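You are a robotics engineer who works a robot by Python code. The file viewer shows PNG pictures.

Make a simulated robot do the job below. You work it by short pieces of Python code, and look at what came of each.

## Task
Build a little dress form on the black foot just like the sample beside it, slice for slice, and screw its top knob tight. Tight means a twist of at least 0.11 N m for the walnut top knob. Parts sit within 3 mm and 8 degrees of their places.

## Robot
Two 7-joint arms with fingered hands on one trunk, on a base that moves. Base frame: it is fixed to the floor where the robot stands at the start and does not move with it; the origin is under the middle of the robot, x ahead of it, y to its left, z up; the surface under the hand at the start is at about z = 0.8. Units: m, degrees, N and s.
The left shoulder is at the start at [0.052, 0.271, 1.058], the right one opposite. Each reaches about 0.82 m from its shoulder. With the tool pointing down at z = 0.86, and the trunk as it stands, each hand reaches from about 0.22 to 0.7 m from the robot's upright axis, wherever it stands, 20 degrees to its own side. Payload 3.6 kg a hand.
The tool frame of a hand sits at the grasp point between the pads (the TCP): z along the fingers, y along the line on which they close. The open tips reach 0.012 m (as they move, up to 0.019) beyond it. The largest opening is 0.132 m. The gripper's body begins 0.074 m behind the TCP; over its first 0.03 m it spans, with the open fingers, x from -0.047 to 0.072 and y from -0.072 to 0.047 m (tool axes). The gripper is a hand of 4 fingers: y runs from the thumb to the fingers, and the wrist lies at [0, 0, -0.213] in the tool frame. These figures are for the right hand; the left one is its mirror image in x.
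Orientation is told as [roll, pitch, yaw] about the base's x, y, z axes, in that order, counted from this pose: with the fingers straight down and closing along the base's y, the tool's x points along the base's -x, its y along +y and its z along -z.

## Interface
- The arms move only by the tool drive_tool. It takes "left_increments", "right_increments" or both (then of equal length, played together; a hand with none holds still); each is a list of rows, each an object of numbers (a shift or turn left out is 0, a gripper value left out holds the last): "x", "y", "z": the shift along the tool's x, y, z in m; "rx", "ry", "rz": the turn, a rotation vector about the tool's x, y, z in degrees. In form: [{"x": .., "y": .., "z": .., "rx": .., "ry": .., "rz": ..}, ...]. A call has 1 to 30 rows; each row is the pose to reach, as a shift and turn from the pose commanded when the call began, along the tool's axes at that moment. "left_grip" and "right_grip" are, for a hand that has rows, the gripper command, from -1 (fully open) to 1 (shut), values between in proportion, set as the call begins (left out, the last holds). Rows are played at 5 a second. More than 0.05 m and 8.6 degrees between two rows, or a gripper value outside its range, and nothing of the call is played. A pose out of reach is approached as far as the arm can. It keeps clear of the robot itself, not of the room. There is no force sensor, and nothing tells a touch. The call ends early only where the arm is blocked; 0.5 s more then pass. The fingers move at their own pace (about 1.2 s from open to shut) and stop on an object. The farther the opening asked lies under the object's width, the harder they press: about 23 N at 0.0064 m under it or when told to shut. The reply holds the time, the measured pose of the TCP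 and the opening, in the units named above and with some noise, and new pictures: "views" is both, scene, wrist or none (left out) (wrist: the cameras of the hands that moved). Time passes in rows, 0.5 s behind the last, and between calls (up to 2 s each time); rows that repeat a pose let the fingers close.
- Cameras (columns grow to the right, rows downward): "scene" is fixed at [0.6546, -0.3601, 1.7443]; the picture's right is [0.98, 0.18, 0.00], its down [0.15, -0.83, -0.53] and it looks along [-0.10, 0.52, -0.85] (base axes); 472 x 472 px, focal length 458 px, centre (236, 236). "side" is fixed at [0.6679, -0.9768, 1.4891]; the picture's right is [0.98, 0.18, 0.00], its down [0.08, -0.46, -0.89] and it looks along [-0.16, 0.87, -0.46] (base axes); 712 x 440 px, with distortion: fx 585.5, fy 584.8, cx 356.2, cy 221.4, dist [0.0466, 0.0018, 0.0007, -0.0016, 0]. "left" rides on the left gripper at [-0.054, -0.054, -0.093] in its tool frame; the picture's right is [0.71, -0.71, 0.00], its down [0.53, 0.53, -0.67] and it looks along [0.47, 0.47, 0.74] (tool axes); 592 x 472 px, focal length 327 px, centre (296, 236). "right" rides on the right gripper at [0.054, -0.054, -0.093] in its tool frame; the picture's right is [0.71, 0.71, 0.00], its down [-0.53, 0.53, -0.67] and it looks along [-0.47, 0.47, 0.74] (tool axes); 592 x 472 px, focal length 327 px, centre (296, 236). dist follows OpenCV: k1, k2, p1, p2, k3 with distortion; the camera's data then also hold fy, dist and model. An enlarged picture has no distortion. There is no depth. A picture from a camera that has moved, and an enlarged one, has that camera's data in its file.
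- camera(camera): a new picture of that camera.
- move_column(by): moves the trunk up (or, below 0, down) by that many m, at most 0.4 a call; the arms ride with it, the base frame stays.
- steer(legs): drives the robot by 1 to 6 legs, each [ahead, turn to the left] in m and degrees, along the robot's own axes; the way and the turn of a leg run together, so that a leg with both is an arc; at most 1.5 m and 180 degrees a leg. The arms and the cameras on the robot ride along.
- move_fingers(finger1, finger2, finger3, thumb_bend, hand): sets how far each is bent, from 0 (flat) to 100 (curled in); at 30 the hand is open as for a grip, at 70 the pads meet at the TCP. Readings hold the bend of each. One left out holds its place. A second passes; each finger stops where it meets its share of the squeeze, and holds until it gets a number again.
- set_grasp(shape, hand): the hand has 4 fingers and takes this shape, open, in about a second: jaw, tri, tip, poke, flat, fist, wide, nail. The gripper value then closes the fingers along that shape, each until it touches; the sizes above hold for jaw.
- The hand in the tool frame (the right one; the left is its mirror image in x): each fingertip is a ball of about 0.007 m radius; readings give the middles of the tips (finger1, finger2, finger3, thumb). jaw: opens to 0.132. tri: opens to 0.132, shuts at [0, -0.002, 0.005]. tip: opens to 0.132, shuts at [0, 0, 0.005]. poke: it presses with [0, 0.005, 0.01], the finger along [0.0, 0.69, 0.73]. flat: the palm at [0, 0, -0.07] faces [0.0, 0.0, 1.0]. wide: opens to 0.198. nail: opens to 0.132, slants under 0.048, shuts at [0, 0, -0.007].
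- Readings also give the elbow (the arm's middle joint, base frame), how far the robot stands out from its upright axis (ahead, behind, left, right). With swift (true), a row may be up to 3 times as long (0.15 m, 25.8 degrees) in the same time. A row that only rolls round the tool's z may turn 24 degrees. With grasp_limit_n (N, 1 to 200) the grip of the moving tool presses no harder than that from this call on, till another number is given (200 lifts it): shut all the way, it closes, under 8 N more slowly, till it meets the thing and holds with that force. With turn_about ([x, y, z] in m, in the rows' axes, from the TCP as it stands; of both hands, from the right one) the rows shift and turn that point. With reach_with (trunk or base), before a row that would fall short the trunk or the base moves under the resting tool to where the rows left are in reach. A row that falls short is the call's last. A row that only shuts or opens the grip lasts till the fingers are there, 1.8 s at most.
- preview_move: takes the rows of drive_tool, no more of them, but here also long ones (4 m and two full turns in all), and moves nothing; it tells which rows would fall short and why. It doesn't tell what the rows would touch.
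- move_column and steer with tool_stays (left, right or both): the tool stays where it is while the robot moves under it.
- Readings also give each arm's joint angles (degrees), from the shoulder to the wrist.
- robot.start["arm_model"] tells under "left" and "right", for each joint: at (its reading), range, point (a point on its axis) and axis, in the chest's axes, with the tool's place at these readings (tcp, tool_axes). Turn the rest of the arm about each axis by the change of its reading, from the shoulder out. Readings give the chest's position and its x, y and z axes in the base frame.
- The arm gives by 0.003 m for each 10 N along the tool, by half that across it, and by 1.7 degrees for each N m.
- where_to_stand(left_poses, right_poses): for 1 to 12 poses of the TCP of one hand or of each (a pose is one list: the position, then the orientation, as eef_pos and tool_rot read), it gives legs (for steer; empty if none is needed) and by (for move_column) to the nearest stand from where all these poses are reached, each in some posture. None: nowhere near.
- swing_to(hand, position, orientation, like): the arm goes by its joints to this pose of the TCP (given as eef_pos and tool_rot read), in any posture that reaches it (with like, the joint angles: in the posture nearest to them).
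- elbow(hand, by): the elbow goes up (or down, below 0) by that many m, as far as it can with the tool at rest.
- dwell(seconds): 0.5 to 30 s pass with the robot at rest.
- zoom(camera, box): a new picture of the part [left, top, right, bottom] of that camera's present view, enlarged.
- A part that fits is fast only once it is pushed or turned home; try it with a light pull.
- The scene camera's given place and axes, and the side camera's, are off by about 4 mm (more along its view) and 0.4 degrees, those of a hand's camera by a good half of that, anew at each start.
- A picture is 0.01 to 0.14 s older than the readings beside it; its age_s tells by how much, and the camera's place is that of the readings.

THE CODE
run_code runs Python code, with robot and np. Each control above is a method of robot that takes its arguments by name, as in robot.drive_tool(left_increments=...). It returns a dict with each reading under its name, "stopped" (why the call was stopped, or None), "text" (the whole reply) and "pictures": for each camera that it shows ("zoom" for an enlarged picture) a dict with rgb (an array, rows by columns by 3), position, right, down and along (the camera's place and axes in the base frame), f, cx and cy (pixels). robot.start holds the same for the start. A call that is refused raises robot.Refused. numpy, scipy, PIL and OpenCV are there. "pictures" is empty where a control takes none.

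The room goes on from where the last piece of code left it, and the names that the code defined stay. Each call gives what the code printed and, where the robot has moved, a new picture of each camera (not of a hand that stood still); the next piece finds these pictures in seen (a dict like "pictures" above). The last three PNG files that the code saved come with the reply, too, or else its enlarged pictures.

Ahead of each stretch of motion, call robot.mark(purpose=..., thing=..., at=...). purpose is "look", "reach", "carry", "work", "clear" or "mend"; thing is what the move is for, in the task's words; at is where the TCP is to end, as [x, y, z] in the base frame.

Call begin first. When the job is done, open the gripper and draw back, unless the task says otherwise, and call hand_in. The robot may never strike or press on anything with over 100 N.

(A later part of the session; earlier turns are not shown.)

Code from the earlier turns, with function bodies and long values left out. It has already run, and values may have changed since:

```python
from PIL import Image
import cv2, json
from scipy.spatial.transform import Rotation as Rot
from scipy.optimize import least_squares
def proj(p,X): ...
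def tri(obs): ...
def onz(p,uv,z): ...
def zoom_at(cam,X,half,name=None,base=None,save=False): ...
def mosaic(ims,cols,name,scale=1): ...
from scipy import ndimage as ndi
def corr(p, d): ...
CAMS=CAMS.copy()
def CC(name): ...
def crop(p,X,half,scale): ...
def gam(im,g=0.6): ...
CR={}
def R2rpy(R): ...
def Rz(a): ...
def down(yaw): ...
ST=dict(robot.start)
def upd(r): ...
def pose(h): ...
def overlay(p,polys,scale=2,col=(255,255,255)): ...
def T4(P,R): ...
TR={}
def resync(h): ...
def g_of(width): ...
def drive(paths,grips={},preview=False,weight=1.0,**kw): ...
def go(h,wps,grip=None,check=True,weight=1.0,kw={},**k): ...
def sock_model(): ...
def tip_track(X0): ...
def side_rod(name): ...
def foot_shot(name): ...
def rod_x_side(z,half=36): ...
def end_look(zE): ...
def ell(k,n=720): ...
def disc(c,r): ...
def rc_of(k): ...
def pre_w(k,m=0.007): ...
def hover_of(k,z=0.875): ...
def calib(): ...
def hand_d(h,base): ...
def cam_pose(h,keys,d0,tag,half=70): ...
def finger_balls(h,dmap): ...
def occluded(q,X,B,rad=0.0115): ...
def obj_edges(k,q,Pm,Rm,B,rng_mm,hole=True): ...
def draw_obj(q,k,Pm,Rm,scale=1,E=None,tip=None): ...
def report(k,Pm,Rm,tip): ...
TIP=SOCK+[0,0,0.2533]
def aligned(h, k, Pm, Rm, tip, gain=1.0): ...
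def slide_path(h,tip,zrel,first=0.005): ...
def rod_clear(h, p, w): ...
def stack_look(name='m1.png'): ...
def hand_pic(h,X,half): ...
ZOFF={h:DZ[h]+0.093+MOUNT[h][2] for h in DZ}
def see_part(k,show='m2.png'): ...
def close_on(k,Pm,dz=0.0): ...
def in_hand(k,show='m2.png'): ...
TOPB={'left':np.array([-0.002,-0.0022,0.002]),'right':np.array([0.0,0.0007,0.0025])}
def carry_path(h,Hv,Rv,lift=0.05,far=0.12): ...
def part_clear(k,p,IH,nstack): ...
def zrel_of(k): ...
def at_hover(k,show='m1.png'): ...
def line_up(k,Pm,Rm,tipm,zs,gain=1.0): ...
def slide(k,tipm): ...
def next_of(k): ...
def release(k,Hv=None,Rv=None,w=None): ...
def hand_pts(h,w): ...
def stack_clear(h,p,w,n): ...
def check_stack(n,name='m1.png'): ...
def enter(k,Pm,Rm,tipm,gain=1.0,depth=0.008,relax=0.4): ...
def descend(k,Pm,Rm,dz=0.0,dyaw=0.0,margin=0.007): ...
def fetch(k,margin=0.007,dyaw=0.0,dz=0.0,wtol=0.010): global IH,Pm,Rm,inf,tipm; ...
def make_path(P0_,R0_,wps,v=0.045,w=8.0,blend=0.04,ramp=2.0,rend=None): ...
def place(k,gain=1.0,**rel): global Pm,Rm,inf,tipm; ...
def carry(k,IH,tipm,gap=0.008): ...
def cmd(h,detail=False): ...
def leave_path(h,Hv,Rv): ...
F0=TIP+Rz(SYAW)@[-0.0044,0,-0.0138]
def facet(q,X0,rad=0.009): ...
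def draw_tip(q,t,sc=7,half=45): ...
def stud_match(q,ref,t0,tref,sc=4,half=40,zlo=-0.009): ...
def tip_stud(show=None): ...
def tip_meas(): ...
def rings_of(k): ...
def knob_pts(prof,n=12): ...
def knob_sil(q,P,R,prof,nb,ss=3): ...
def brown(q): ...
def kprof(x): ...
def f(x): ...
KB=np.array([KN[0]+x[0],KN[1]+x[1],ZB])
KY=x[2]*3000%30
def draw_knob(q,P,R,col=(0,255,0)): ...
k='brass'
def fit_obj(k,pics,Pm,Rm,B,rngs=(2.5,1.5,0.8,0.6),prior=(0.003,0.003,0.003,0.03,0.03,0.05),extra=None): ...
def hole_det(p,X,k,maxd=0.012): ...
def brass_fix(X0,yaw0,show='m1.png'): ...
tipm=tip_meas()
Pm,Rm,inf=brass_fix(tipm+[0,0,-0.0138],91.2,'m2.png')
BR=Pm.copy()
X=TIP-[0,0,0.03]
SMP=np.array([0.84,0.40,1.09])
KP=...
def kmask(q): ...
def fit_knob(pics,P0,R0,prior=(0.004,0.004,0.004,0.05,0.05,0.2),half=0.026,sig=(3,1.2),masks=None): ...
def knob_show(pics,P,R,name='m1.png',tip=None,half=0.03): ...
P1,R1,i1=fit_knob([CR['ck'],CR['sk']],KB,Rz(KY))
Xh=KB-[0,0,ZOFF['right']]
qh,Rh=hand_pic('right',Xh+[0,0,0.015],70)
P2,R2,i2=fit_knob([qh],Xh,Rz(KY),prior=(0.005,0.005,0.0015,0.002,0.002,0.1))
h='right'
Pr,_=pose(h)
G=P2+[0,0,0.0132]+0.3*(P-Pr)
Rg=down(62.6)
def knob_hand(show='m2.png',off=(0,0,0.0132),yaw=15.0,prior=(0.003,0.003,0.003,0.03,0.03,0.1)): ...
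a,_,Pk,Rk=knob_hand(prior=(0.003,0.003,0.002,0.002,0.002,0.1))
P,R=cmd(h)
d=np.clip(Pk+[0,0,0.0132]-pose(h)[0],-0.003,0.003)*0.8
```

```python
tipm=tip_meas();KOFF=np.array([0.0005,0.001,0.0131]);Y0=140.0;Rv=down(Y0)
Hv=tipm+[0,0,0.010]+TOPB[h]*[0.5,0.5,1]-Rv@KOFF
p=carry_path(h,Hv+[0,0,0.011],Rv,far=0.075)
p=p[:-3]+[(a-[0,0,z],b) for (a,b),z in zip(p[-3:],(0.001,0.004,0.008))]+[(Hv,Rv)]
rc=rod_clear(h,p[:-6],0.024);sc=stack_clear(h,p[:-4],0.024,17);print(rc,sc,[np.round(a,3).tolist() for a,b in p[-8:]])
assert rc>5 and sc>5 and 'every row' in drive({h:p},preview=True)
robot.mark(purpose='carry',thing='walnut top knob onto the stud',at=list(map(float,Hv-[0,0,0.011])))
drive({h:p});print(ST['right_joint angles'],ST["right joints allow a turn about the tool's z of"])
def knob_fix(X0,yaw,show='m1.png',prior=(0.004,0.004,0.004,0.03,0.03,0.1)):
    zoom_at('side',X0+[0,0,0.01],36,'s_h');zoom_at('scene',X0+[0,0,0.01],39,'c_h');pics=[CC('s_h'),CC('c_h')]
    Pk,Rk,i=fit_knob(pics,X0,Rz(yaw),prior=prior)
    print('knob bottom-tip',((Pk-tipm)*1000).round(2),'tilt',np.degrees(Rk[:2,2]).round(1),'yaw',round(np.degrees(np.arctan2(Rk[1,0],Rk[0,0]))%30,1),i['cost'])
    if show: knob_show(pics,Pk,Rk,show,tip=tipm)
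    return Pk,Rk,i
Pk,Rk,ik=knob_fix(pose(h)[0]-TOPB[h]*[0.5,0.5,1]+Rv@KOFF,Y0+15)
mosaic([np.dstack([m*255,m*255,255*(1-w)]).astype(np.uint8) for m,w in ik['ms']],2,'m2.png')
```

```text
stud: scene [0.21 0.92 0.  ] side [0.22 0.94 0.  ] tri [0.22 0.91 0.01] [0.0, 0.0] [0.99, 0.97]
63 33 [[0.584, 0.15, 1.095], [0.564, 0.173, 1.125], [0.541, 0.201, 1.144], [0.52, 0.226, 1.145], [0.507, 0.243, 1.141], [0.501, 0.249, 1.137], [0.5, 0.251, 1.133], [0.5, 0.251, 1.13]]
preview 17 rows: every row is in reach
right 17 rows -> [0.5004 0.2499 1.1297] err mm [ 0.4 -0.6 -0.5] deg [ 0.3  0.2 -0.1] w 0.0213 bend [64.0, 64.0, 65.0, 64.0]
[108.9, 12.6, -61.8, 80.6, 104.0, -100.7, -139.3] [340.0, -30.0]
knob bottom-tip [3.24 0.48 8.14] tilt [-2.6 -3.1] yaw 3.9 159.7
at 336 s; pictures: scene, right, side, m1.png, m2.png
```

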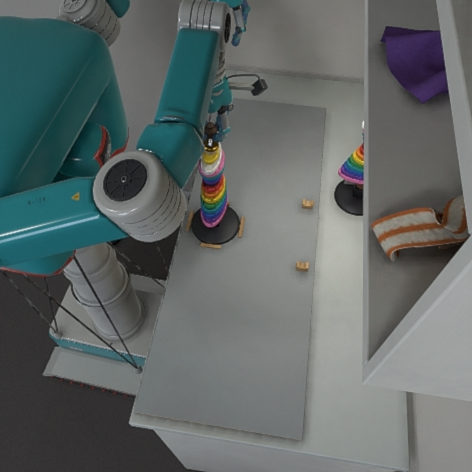

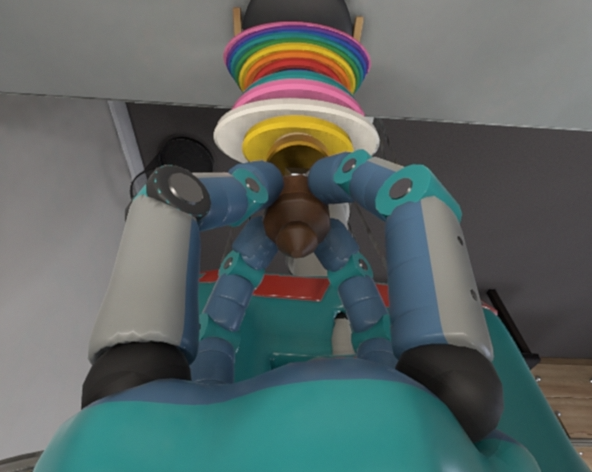

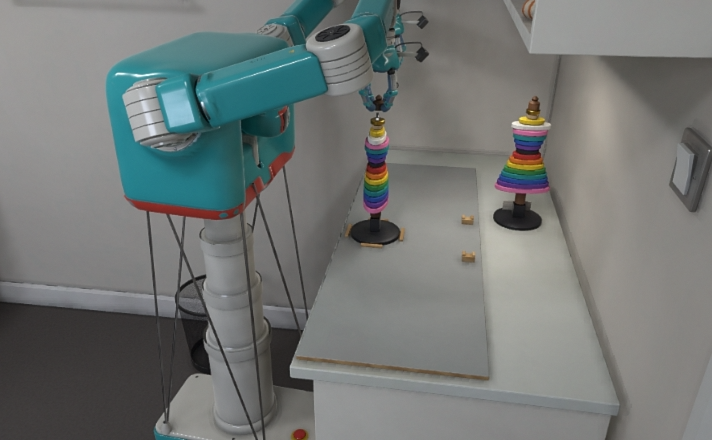

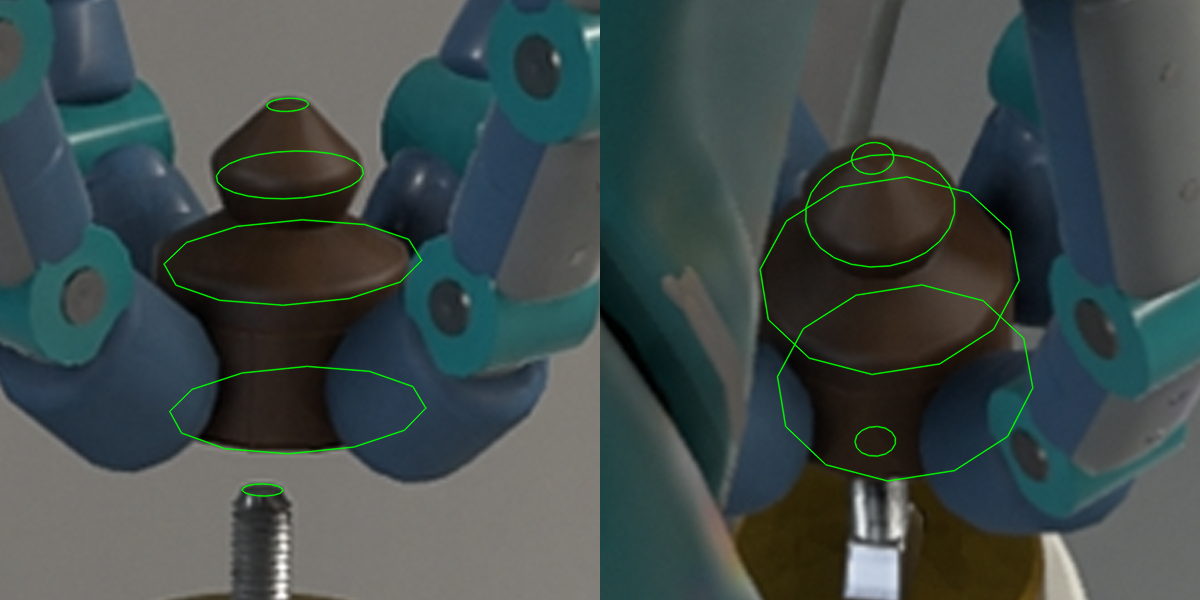

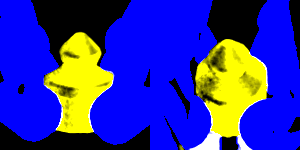

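```python
def kmask(q):
    I=cv2.GaussianBlur(q['rgb'].astype(np.float32),(0,0),0.5)+2;r,g,b=I[...,0],I[...,1],I[...,2];s=r+g+b;v=s/3
    other=((b-r)/s>0.03)|((g-r)/s>0.035)|(((g-b)/s>0.10)&((g-b)>1.2*(r-g)))|((b-g)/s>0.04)|((r>135)&(g>115)&((r-b)/s>0.06))|(v>165)
    grey=(np.abs(r-b)/s<0.045)&(v>75)&~other;bg=np.median(v[grey]) if grey.sum()>30 else 110.
    m=np.maximum(np.clip(((r-g)/s-0.025)/0.05,0,1),np.clip((0.9*bg-v)/(0.35*bg),0,1)*np.clip(((r-g)/s-0.005)/0.02,0,1))
    m=np.maximum(m,ndi.binary_erosion(ndi.binary_fill_holes(ndi.binary_closing(m>0.5,iterations=2)),iterations=1))
    return m,~ndi.binary_dilation(other,iterations=2)
KP=[(0.0127,0),(0.0127,0.0150),(0.0117,0.0164),(0.005,0.0190),(0.005,0.0195),(0.0076,0.0240),(0.0076,0.0252),(0.002,0.0310)]
P1,R1,i1=fit_knob([CR['ck'],CR['sk']],KB,Rz(KY));print('on board',(P1-KB)*1000,np.degrees(R1[:2,2]),i1['cost'])
Pk,Rk,ik=knob_fix(tipm+[0.0025,0,0.008],Y0+15)
mosaic([np.dstack([m*255,m*255,255*(1-w)]).astype(np.uint8) for m,w in i1['ms']+ik['ms']],4,'m2.png')
IK=knob_hand('m3.png',off=KOFF)
```

```text
on board [ 0.0976  0.4464 -0.1456] [-0.1341 -0.108 ] 12.0
knob bottom-tip [ 1.97 -0.26  7.98] tilt [-0.3 -1. ] yaw 1.2 13.5
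knob in hand (tool mm) [ 3.  -1.8  9.5] tilt [-0.7 -2.4] yaw 13.9 411.4
at 336 s; pictures: m1.png, m2.png, m3.png
```

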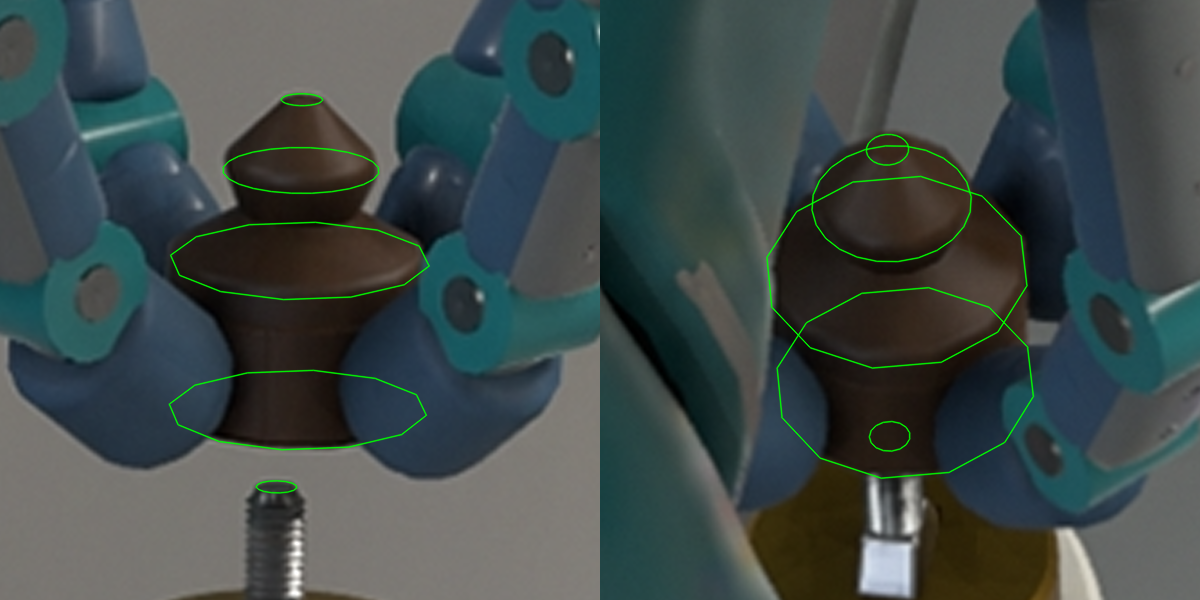

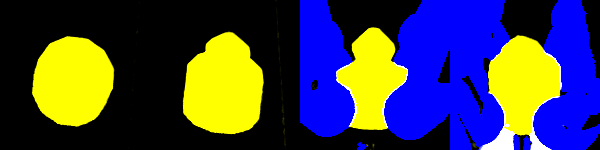

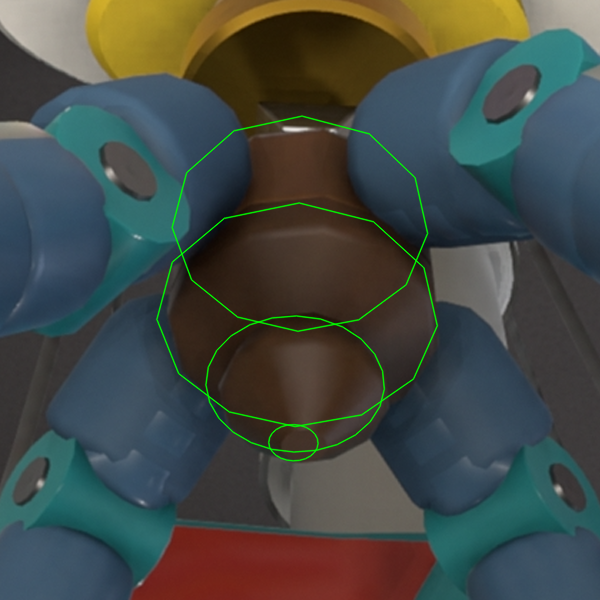

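```python
P,R=cmd(h);Pr=pose(h)[0];off=Pk-tipm;KREF=(Pr.copy(),Pk.copy())
Pa=P-off;Pa[:2]+=0.4*(Pr-P)[:2];print(P,Pr)
drive({h:[(Pa+[0,0,z],R) for z in(0.0055,0.003,0.001,-0.001,-0.003)]},weight=0.3)
Pk,Rk,ik=knob_fix(tipm+[0,0,-0.002],Y0+15);print('reading-knob z',pose(h)[0][2]-Pk[2],KREF[0][2]-KREF[1][2],ST['right_fingertips'])
```

```text
[0.5004 0.2501 1.1295] [0.5004 0.2499 1.1297]
right 5 rows -> [0.4972 0.2499 1.1208] err mm [-1.2 -0.4  2.3] deg [ 0.3  0.  -0.2] w 0.0212 bend [64.0, 64.0, 65.0, 64.0]
knob bottom-tip [-0.47  0.72  0.31] tilt [-3.  -4.2] yaw 5.0 39.1
reading-knob z 0.014686343935911506 0.015924111520405848 [[0.0167, 0.0, 0.0047], [-0.0005, 0.0178, 0.0051], [-0.0161, 0.0, 0.0039], [0.001, -0.0149, 0.0046]]
at 337 s; pictures: scene, right, side, m1.png
```

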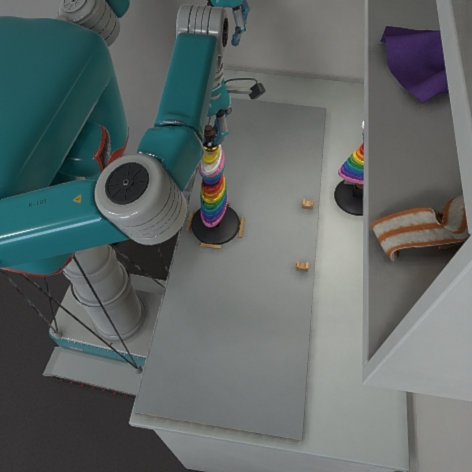

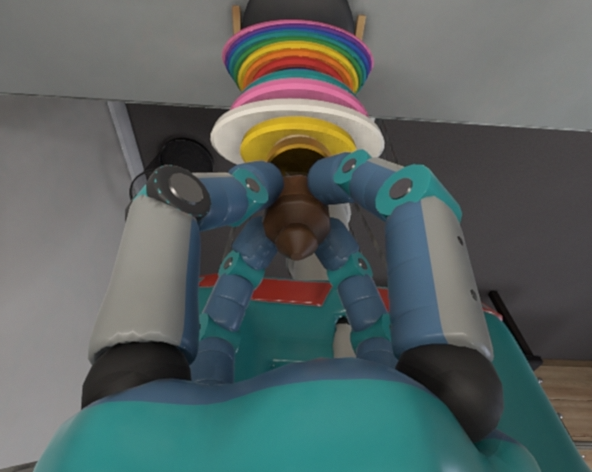

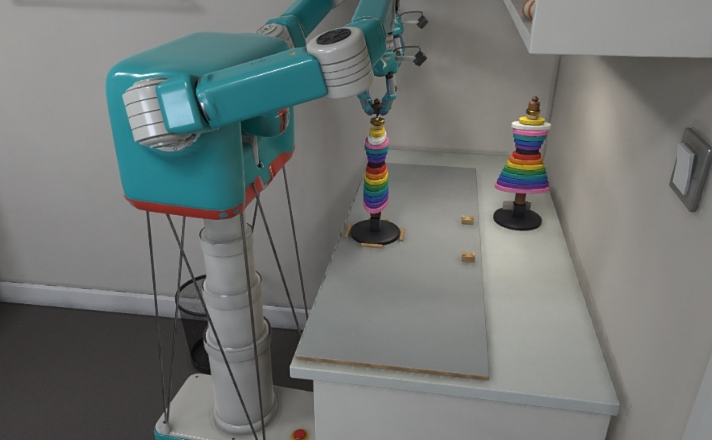

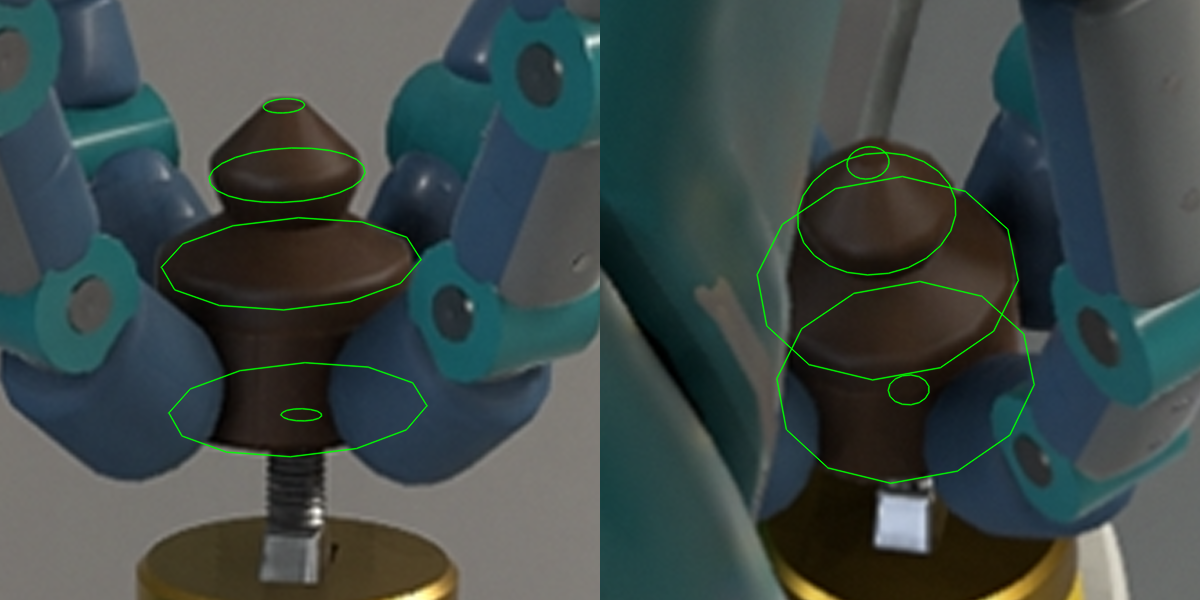

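```python
Pk,Rk,ik=knob_fix(tipm+[-0.001,0,0],Y0+15,prior=(0.004,0.004,0.004,0.002,0.002,0.05))
Pk2,Rk2,ik2=knob_fix(Pk,Y0+15,None,prior=(0.004,0.004,0.004,0.03,0.03,0.05))
mosaic([np.dstack([m*255,m*255,255*(1-w)]).astype(np.uint8) for m,w in ik['ms']],2,'m2.png')
q=CC('c_h');qs=CC('s_h');fc=facet(q,F0,0.005);print(None if fc is None else ((onz(q,fc[0],F0[2])-F0)*1000,fc[1]),(tipm-TIP)*1000)
print(ST['right_joint angles'],ST['right_elbow'])
```

```text
knob bottom-tip [-0.7  -0.63  0.16] tilt [-2.6 -0.1] yaw 2.7 51.3
knob bottom-tip [-0.51 -0.54  0.3 ] tilt [-3.  -1.1] yaw 1.8 41.6
(array([-0.2373,  0.7464,  0.    ]), np.float64(21.927096108988053)) [0.2079 0.9178 0.    ]
[107.9, 12.6, -62.2, 82.1, 103.3, -100.0, -138.3] [0.4767, -0.0353, 1.2738]
at 337 s; pictures: m1.png, m2.png
```

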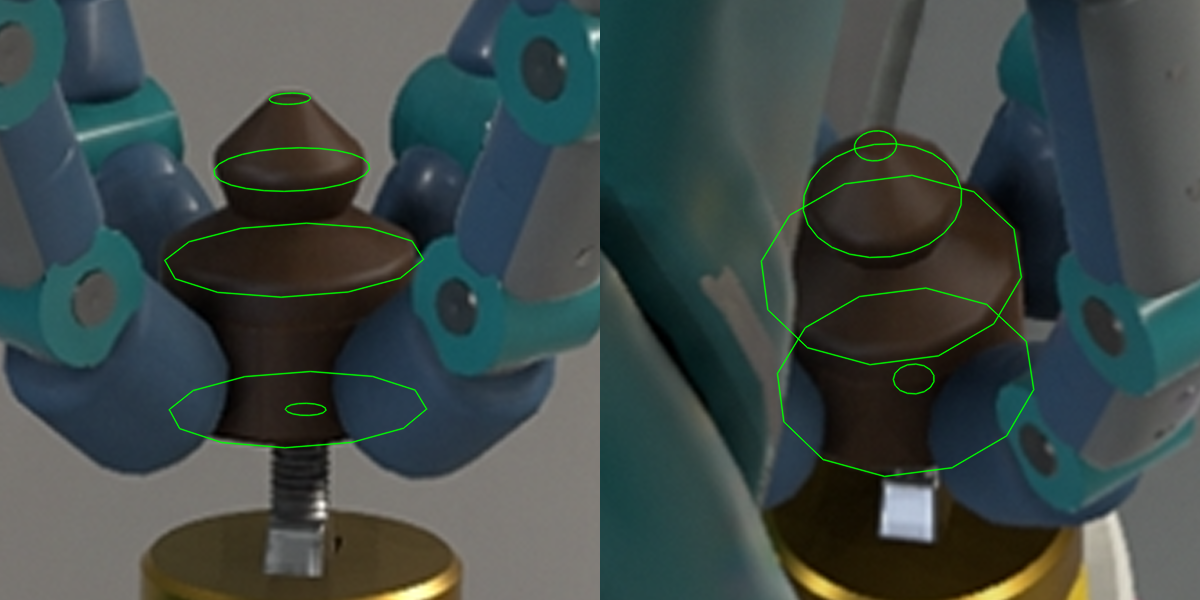

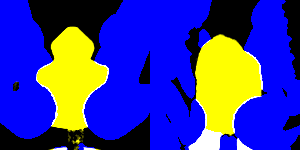

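```python
def roll(angs,dzs,shift=(0,0),ecc=(0,0),grip=None,weight=0.2,h='right',sfrac=None,**kw):
    # clockwise from above > 0; dzs: down > 0; shift: base x,y; ecc: turning axis in tool axes
    P,R=cmd(h);rows=[];e=np.r_[ecc,0.];s=R.T@np.r_[shift,0.];n=len(angs)
    for i,(a,z) in enumerate(zip(angs,dzs)):
        f=min(1,(i+1)/3) if sfrac is None else sfrac[i]
        t=e-Rz(a)@e+s*f+[0,0,z];rows.append(dict(x=float(t[0]),y=float(t[1]),z=float(t[2]),rz=float(a)))
    if grip is not None: kw[h+'_grip']=grip
    r=upd(robot.drive_tool(**{h+'_increments':rows},**kw))
    TR[h]['D']=TR[h]['D']@T4(t,Rz(a));Pm_,Rm_=pose(h);Pc,Rc=P+R@t,R@Rz(a)
    er=Rot.from_matrix(Rm_@Rc.T).as_rotvec(degrees=True)
    print('roll',n,'rows ->',Pm_,'yaw',ST[h+'_tool_rot'][2],'err mm',((Pm_-Pc)*1000).round(1),'deg',er.round(2),'w',ST[h+'_grip_width'],'q7',ST[h+'_joint angles'][6],'t',ST['time_s'])
    if r.get('stopped'): resync(h)
    else: TR[h]['obs'].append((TR[h]['D'].copy(),T4(Pm_,Rm_),0))
    return r
def ramp(total,v=23.5,first=(10,18),last=(16,8)):
    s=np.sign(total);T=abs(total);mid=T-sum(first)-sum(last);n=int(np.ceil(mid/v))
    return s*np.cumsum(list(first)+[mid/n]*n+list(last))
robot.mark(purpose='work',thing='walnut top knob: screw it on',at=[float(tipm[0]),float(tipm[1]),1.108])
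A=ramp(300,v=20,first=(6,12,16));print(len(A))
try: roll(A,0.0003*A/300,shift=(0.0006,0.0),ecc=(0.0004,0.001))
except robot.Refused as e: print('refused',e)
else:
    Pk,Rk,ik=knob_fix(tipm+[0,0,-0.001],Y0+15-300,prior=(0.004,0.004,0.004,0.01,0.01,0.05));print(ST['right_fingertips'],pose(h)[0][2]-Pk[2])
```

```text
18
roll 18 rows -> [0.4975 0.2512 1.1191] yaw -160.2 err mm [-0.4  1.2  0.7] deg [-0.06  0.09 -0.19] w 0.0214 q7 144.0 t 341.3
knob bottom-tip [-8.73 -5.83 -3.25] tilt [ 8.1 18.3] yaw 20.2 111.6
[[0.0171, 0.0007, 0.0043], [-0.0005, 0.0178, 0.0051], [-0.0161, 0.0, 0.0039], [0.001, -0.0149, 0.0046]] 0.016554263894567267
at 341 s; pictures: scene, right, side, m1.png
```

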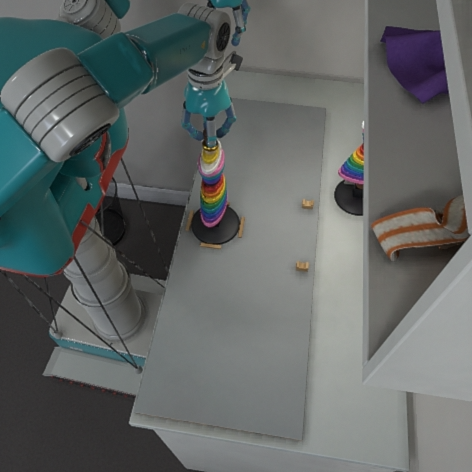

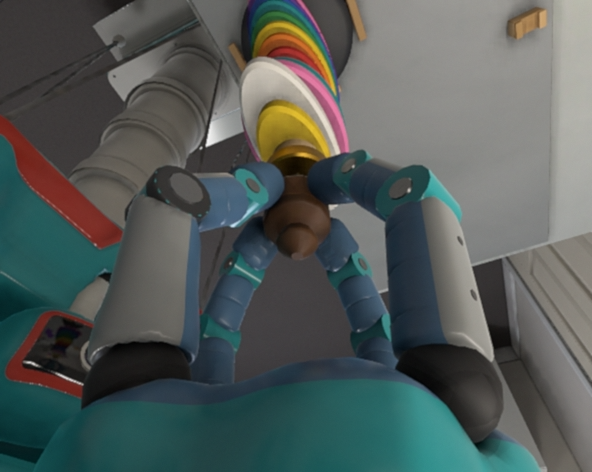

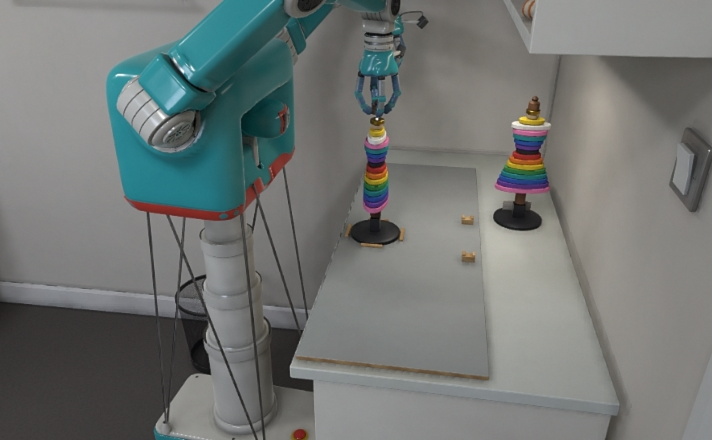

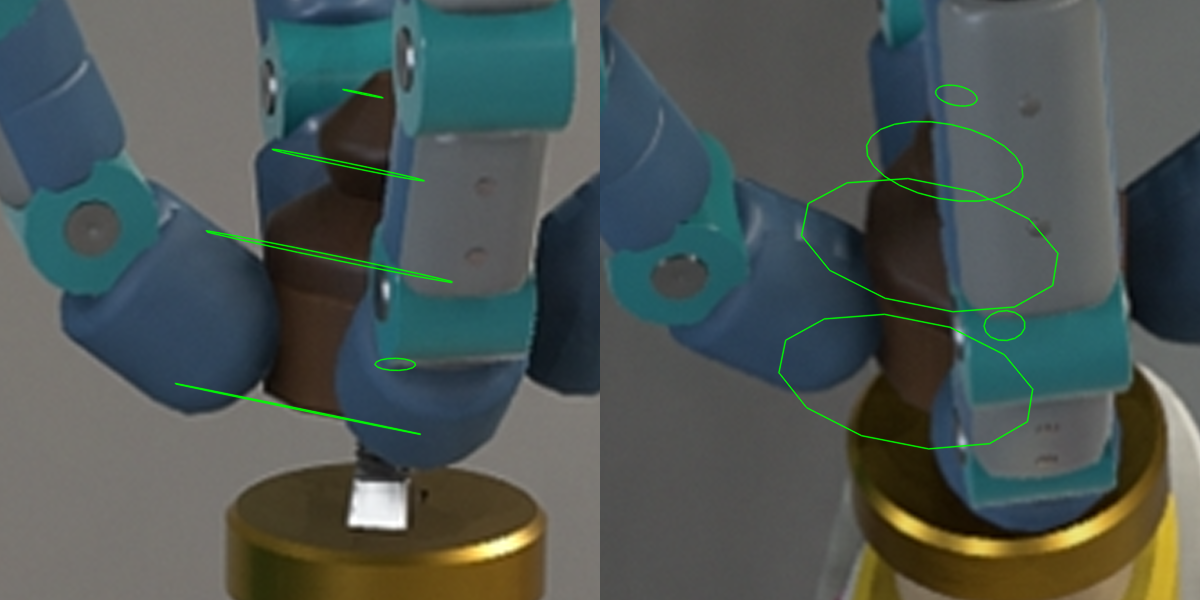

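```python
kmask0=kmask
def kmask(q):
    m,w=kmask0(q);I=q['rgb'].astype(np.float32)+2;r,g,b=I[...,0],I[...,1],I[...,2];s=r+g+b
    if MASKF:
        w=w.copy();B=finger_balls('right',-TOPB['right']*[0.5,0.5,1]);sc=q['f']/np.linalg.norm(B[0]-q['position']);f=np.zeros(w.shape,np.uint8)
        for u,v in proj(q,B): cv2.circle(f,(int(u),int(v)),int(0.0105*sc),1,-1)
        w&=~((f>0)&(m<0.5))
    return m,w
MASKF=True
for z0 in(-0.001,-0.003):
    Pk,Rk,ik=knob_fix(tipm+[0,0,z0],Y0+15-300,prior=(0.002,0.002,0.004,0.003,0.003,0.02))
mosaic([np.dstack([m*255,m*255,255*(1-w)]).astype(np.uint8) for m,w in ik['ms']],2,'m2.png')
q=CC('s_h');fs=facet(q,F0,0.005);print(None if fs is None else ((proj(q,F0+tipm-TIP)-fs[0]),fs[1],q['f']/1.3/1000))
print(ST['right_joint angles'],ST['right_elbow'],ST["right joints allow a turn about the tool's z of"])
```

```text
knob bottom-tip [-0.86  0.87 -2.13] tilt [-0. -0.] yaw 5.1 0.9
knob bottom-tip [-0.87  1.53 -2.37] tilt [-0. -0.] yaw 5.1 1.1
(array([2.5462, 2.1176]), np.float64(20.8275439363504), 2.756)
[137.3, 17.0, -100.7, 82.0, 140.9, -71.6, 144.0] [0.3964, -0.0106, 1.4022] [40.0, -330.0]
at 341 s; pictures: m1.png, m2.png
```

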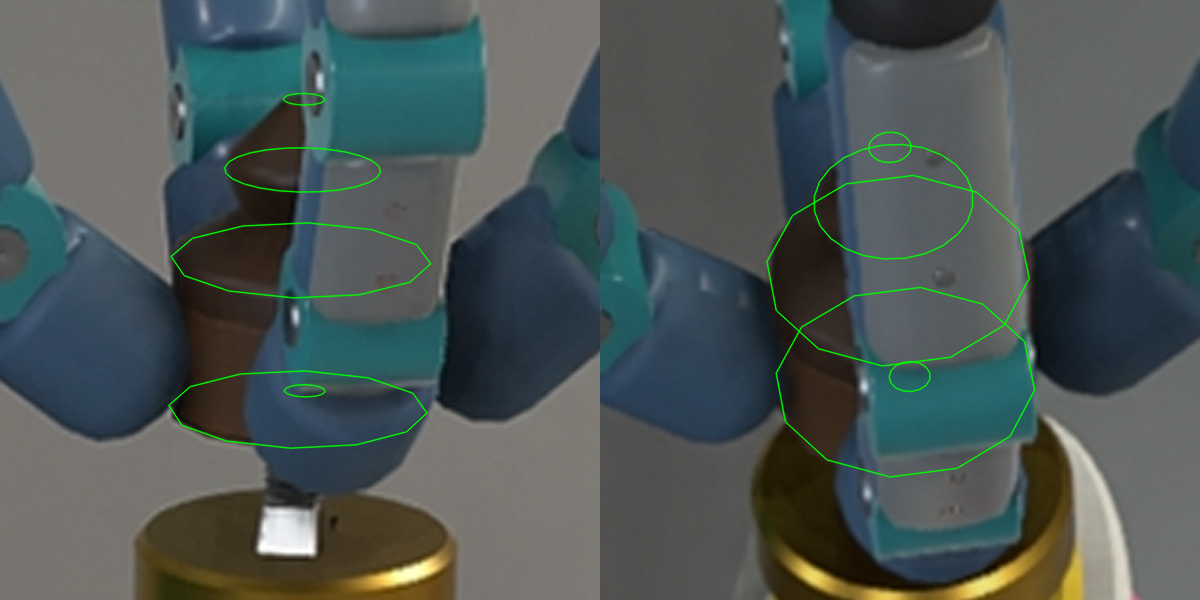

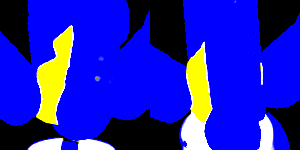

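```python
robot.mark(purpose='work',thing='walnut top knob: regrip and screw on',at=[float(tipm[0]),float(tipm[1]),1.108])
A=np.r_[0,ramp(-300,first=(6,16),last=(18,8))]
roll(A,0*A,ecc=(0.0002,0.0005),grip=g_of(0.038),weight=0.3)
print(ST['right_joint angles'],ST['right_elbow'])
Pk,Rk,ik=knob_fix(tipm+[0,0,-0.002],Y0+15-300,prior=(0.003,0.003,0.004,0.02,0.02,0.05));print('tcp-knob',(pose(h)[0]-Pk)*1000)
def rod_pos():
    o=[]
    for n in('s_h','c_h'):
        q=CC(n);f=facet(q,F0+tipm-TIP,0.005)
        if f is not None and 15<f[1]<33: o.append((q,f[0]))
    if len(o)==2: X,e=tri(o);print('rod bevel off',((X-F0)*1000).round(2),e)
    elif o: print('rod bevel (one view)',((onz(*o[0],F0[2])-F0)*1000).round(2))
rod_pos()
```

```text
roll 16 rows -> [0.4972 0.2497 1.1184] yaw 140.1 err mm [-1.2 -0.4  0. ] deg [-0.16 -0.02  0.11] w 0.0396 q7 -138.7 t 345.7
[108.7, 12.7, -62.9, 81.9, 104.0, -99.7, -138.7] [0.4747, -0.0346, 1.2796]
knob bottom-tip [-0.48 -0.08 -6.68] tilt [-0.2 -3. ] yaw 4.1 20.5
tcp-knob [-2.2229  0.5579 19.2763]
rod bevel (one view) [-0.81  2.59  0.  ]
at 346 s; pictures: scene, right, side, m1.png
```

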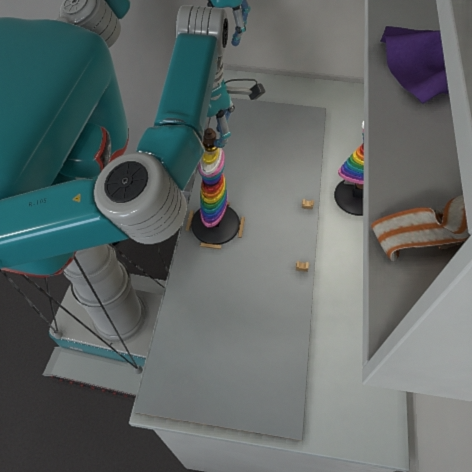

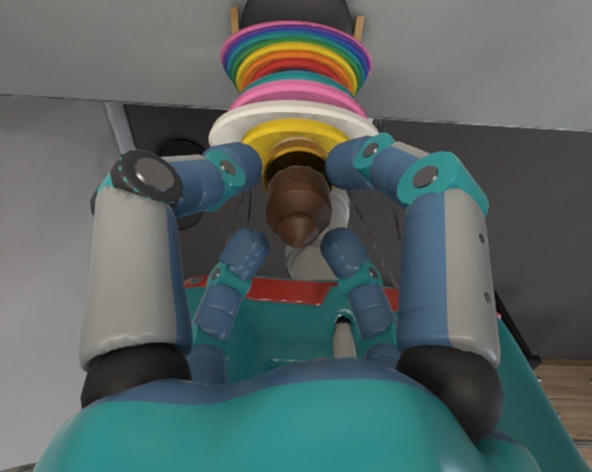

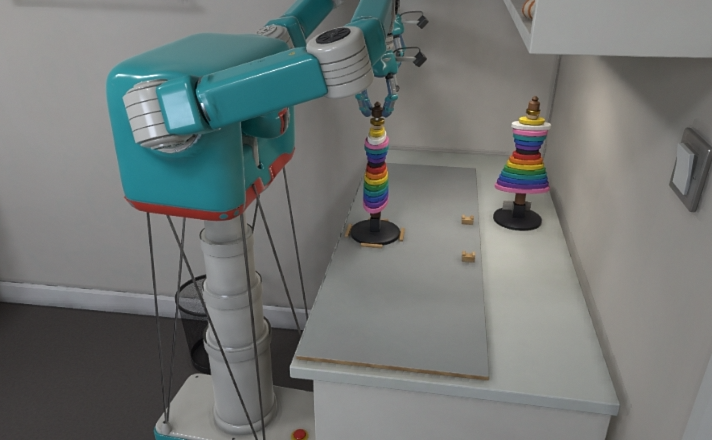

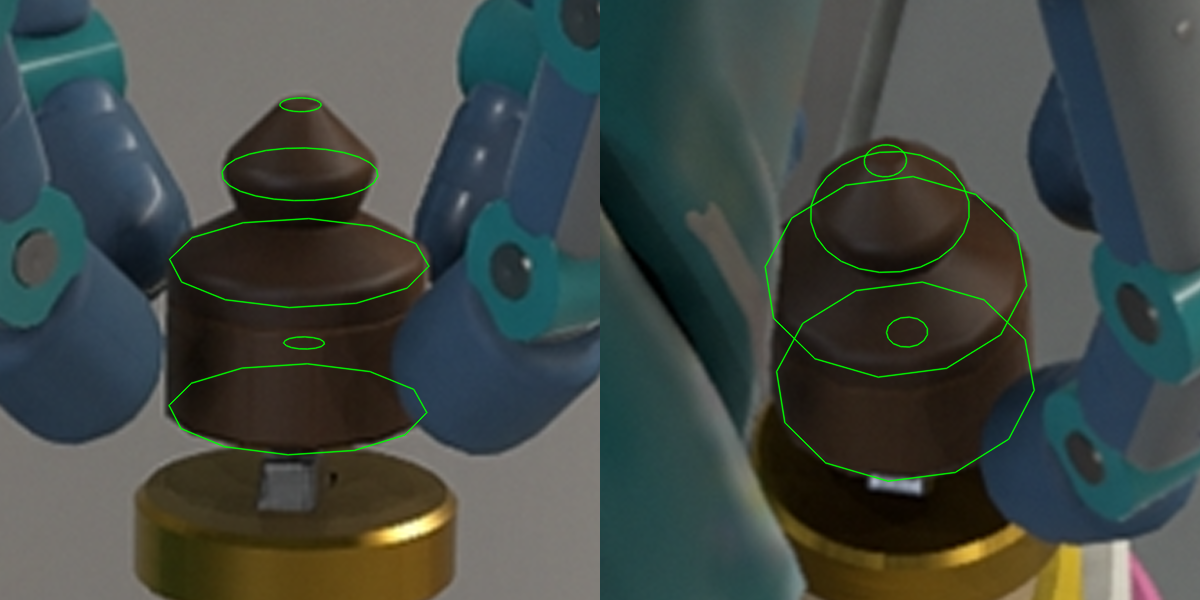

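```python
KZ=[(0,Pk[2])]
P,R=cmd(h);d=np.array([0.0006,0,Pk[2]+0.0155-pose(h)[0][2]]);print(d)
drive({h:[(P+d*0.7,R),(P+d,R)]},weight=0.3)
drive({h:[cmd(h)]},{h:1.0},weight=0,grasp_limit_n=10);print(ST['right_fingertips'])
A=ramp(270,v=21,first=(6,14),last=(14,7))
roll(A,np.minimum(0.0012,A/30*0.001)+0.0007*A/270,ecc=(0.0003,0.0008))
Pk,Rk,ik=knob_fix(Pk-[0,0,0.001],Y0+15-570,prior=(0.003,0.003,0.004,0.005,0.005,0.05));print('tcp-knob',(pose(h)[0]-Pk)*1000);rod_pos()
print(ST['right_joint angles'],ST['right_elbow'],ST['right_fingertips'])
```

```text
[ 0.0006  0.     -0.0038]
right 2 rows -> [0.4989 0.2509 1.115 ] err mm [-0.1  0.8  0.4] deg [-0.  -0.  -0.1] w 0.0396 bend [59.0, 59.0, 59.0, 58.0]
right 1 rows -> [0.499  0.2508 1.1147] err mm [-0.   0.6  0.1] deg [-0.  -0.  -0.1] w 0.0243 bend [63.0, 64.0, 65.0, 62.0]
[[0.0196, -0.0007, 0.0054], [0.0001, 0.0166, 0.0053], [-0.0158, 0.0001, 0.0042], [0.0006, -0.0181, 0.0048]]
roll 15 rows -> [0.4972 0.249  1.1125] yaw -130.2 err mm [-0.7 -0.7 -0.2] deg [ 0.03  0.21 -0.19] w 0.023 q7 119.3 t 351.4
knob bottom-tip [-1.64  1.46 -7.5 ] tilt [-0.2 -3.2] yaw 9.6 72.3
tcp-knob [-1.0637 -1.6823 14.1959]
[130.8, 17.9, -93.2, 83.0, 132.0, -75.5, 119.3] [0.421, -0.0229, 1.3822] [[0.0184, -0.0002, 0.0046], [0.0001, 0.0159, 0.005], [-0.0158, 0.0001, 0.0042], [-0.0005, -0.017, 0.0052]]
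at 351 s; pictures: scene, right, side, m1.png
```

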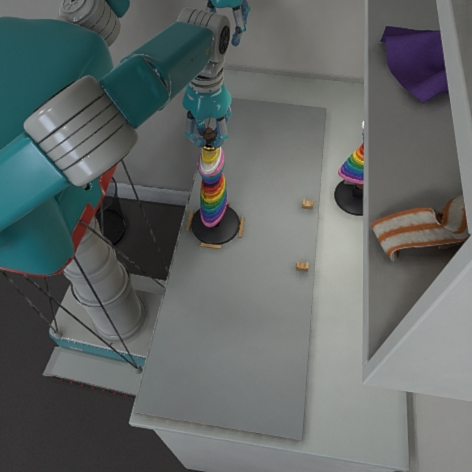

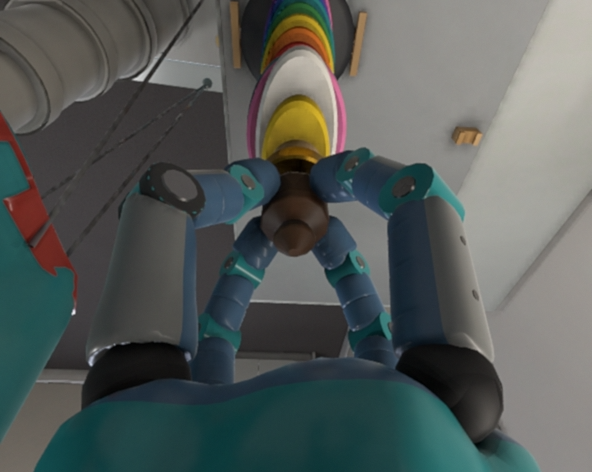

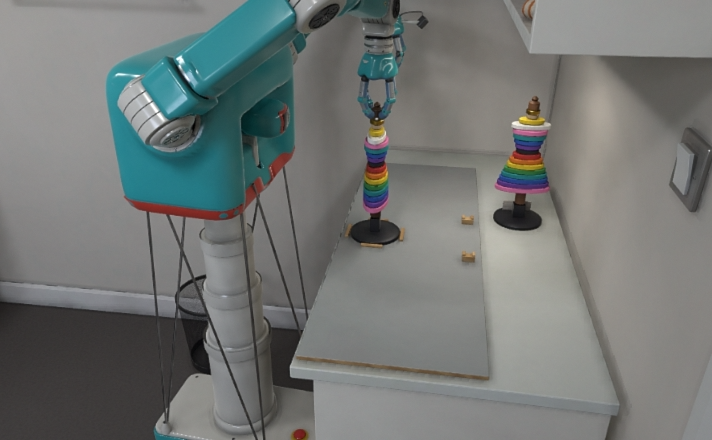

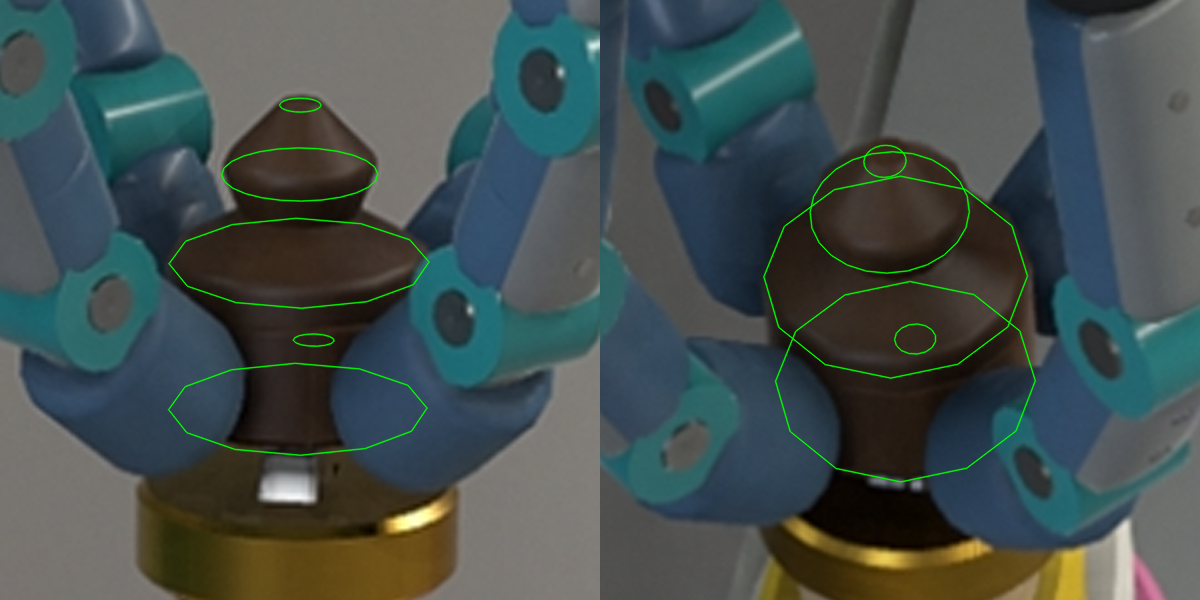

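```python
GC=np.array([tipm[0],tipm[1],1.100]);GS=4
def gpic():
    q=corr(zoom_at('side',GC,36),CAMS[1]);return crop(q,GC,110,GS)
G0=gpic();gray=lambda q:q['rgb'].astype(np.float32)
u0,v0=proj(G0,np.array([0.4992,0.2495,1.078]));ppm=G0['f']/np.linalg.norm(GC-G0['position'])/1000
BOX=(int(u0-17*ppm),int(v0-1.5*ppm),int(u0+17*ppm),int(v0+11*ppm))
def gauge(q=None,show='m1.png'):
    q=q or gpic();T=gray(G0)[BOX[1]:BOX[3],BOX[0]:BOX[2]];m=50
    r=cv2.matchTemplate(gray(q)[BOX[1]-m:BOX[3]+m,BOX[0]-m:BOX[2]+m],T,cv2.TM_CCOEFF_NORMED);v,u=np.unravel_index(r.argmax(),r.shape);du,dv=u-m,v-m
    I=gray(q);c=(I[...,0]-I[...,2])/(I.sum(-1)+6);uc=int(u0+du);col=slice(uc-int(4*ppm),uc+int(4*ppm))
    v1=int(v0+dv-62*ppm);v1=max(v1,0);br=(c[v1:,col]>0.11).sum(1);row=v1+int(np.argmax(br>4*ppm))
    cc=np.nonzero(c[row,col]>0.11)[0].mean()+col.start;pr=I[row-int(4*ppm):row+2,int(cc-ppm):int(cc+ppm)].mean((1,2))
    lev=0.5*(pr[:int(ppm)].mean()+pr[-int(ppm):].mean());i=np.nonzero(pr>lev)[0].max() if pr[0]>lev else np.nonzero(pr<lev)[0].max()
    top=row-int(4*ppm)+i+0.5;ht=(v0+dv-top)/ppm/0.957
    print('gauge: height %.2f  neck shift px'%ht,du,dv,'ncc %.2f'%r.max(),'top x mm %.1f'%((cc-uc)/ppm))
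    if show:
        im=q['rgb'].copy();cv2.line(im,(int(cc-40),int(top)),(int(cc+40),int(top)),(0,255,0),1);cv2.rectangle(im,(BOX[0]+du,BOX[1]+dv),(BOX[2]+du,BOX[3]+dv),(0,255,0),1);Image.fromarray(im).save(show)
    return ht
print(ppm);H0=gauge(G0);GH=[(270,H0)]
```

```text
11.064445102869033
gauge: height 53.86  neck shift px 0 0 ncc 1.00 top x mm -0.1
at 351 s; pictures: m1.png
```

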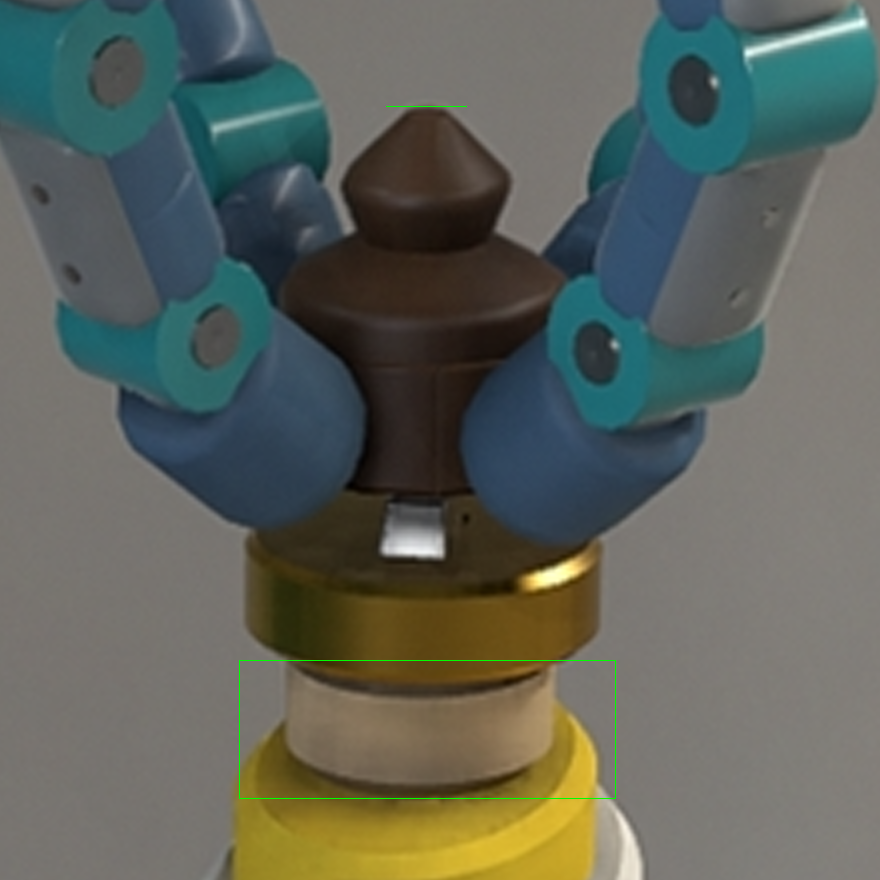

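```python
CEN=np.array([0.4988,0.2497]);TOT=270
def kz(H): return 1.0983+(H-53.86)/1000
def tip_ecc():
    t=np.array(ST['right_fingertips']);return np.array([t[0,0]+t[2,0],t[1,1]+t[3,1]])/2
def wind_back(deg,H):
    P,R=cmd(h);A=np.r_[0,ramp(-deg,first=(6,16),last=(18,8))];f=np.clip(np.arange(len(A))/(len(A)-4.0),0,1)
    roll(A,(P[2]-(kz(H)+0.0152))*f,shift=CEN-P[:2],sfrac=f,grip=g_of(0.038),weight=0.3)
    return gauge()
def grip_turn(deg,F=10,lead=0.00115,v=23.5):
    global TOT
    drive({h:[cmd(h)]},{h:1.0},weight=0,grasp_limit_n=F);e=tip_ecc();print('ecc',e*1000)
    A=ramp(deg,v=v,first=(7,16),last=(16,7))
    roll(A,0.0003*np.minimum(1,A/30)+lead*A/360,ecc=0.7*e);TOT+=deg
robot.mark(purpose='work',thing='walnut top knob: regrip and screw on',at=[float(CEN[0]),float(CEN[1]),1.108])
H=wind_back(270,H0);GH.append((TOT,H))
assert 52.5<H<55
grip_turn(300)
Image.fromarray(gpic()['rgb']).save('m2.png')
```

```text
roll 15 rows -> [0.4984 0.2489 1.1134] yaw 140.0 err mm [-0.4 -0.8 -0.1] deg [0.03 0.21 0.01] w 0.0387 q7 -138.4 t 355.7
gauge: height 53.95  neck shift px 8 6 ncc 0.97 top x mm 0.0
right 1 rows -> [0.4986 0.2492 1.1131] err mm [-0.2 -0.5 -0.4] deg [-0.   0.3 -0.4] w 0.0216 bend [64.0, 64.0, 64.0, 63.0]
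ecc [-0.75 -0.6 ]
roll 15 rows -> [0.4986 0.2488 1.1131] yaw -159.9 err mm [-0.7 -1.3  0.9] deg [ 0.05 -0.19  0.11] w 0.0224 q7 145.9 t 360.7
at 361 s; pictures: scene, right, side, m1.png, m2.png
```

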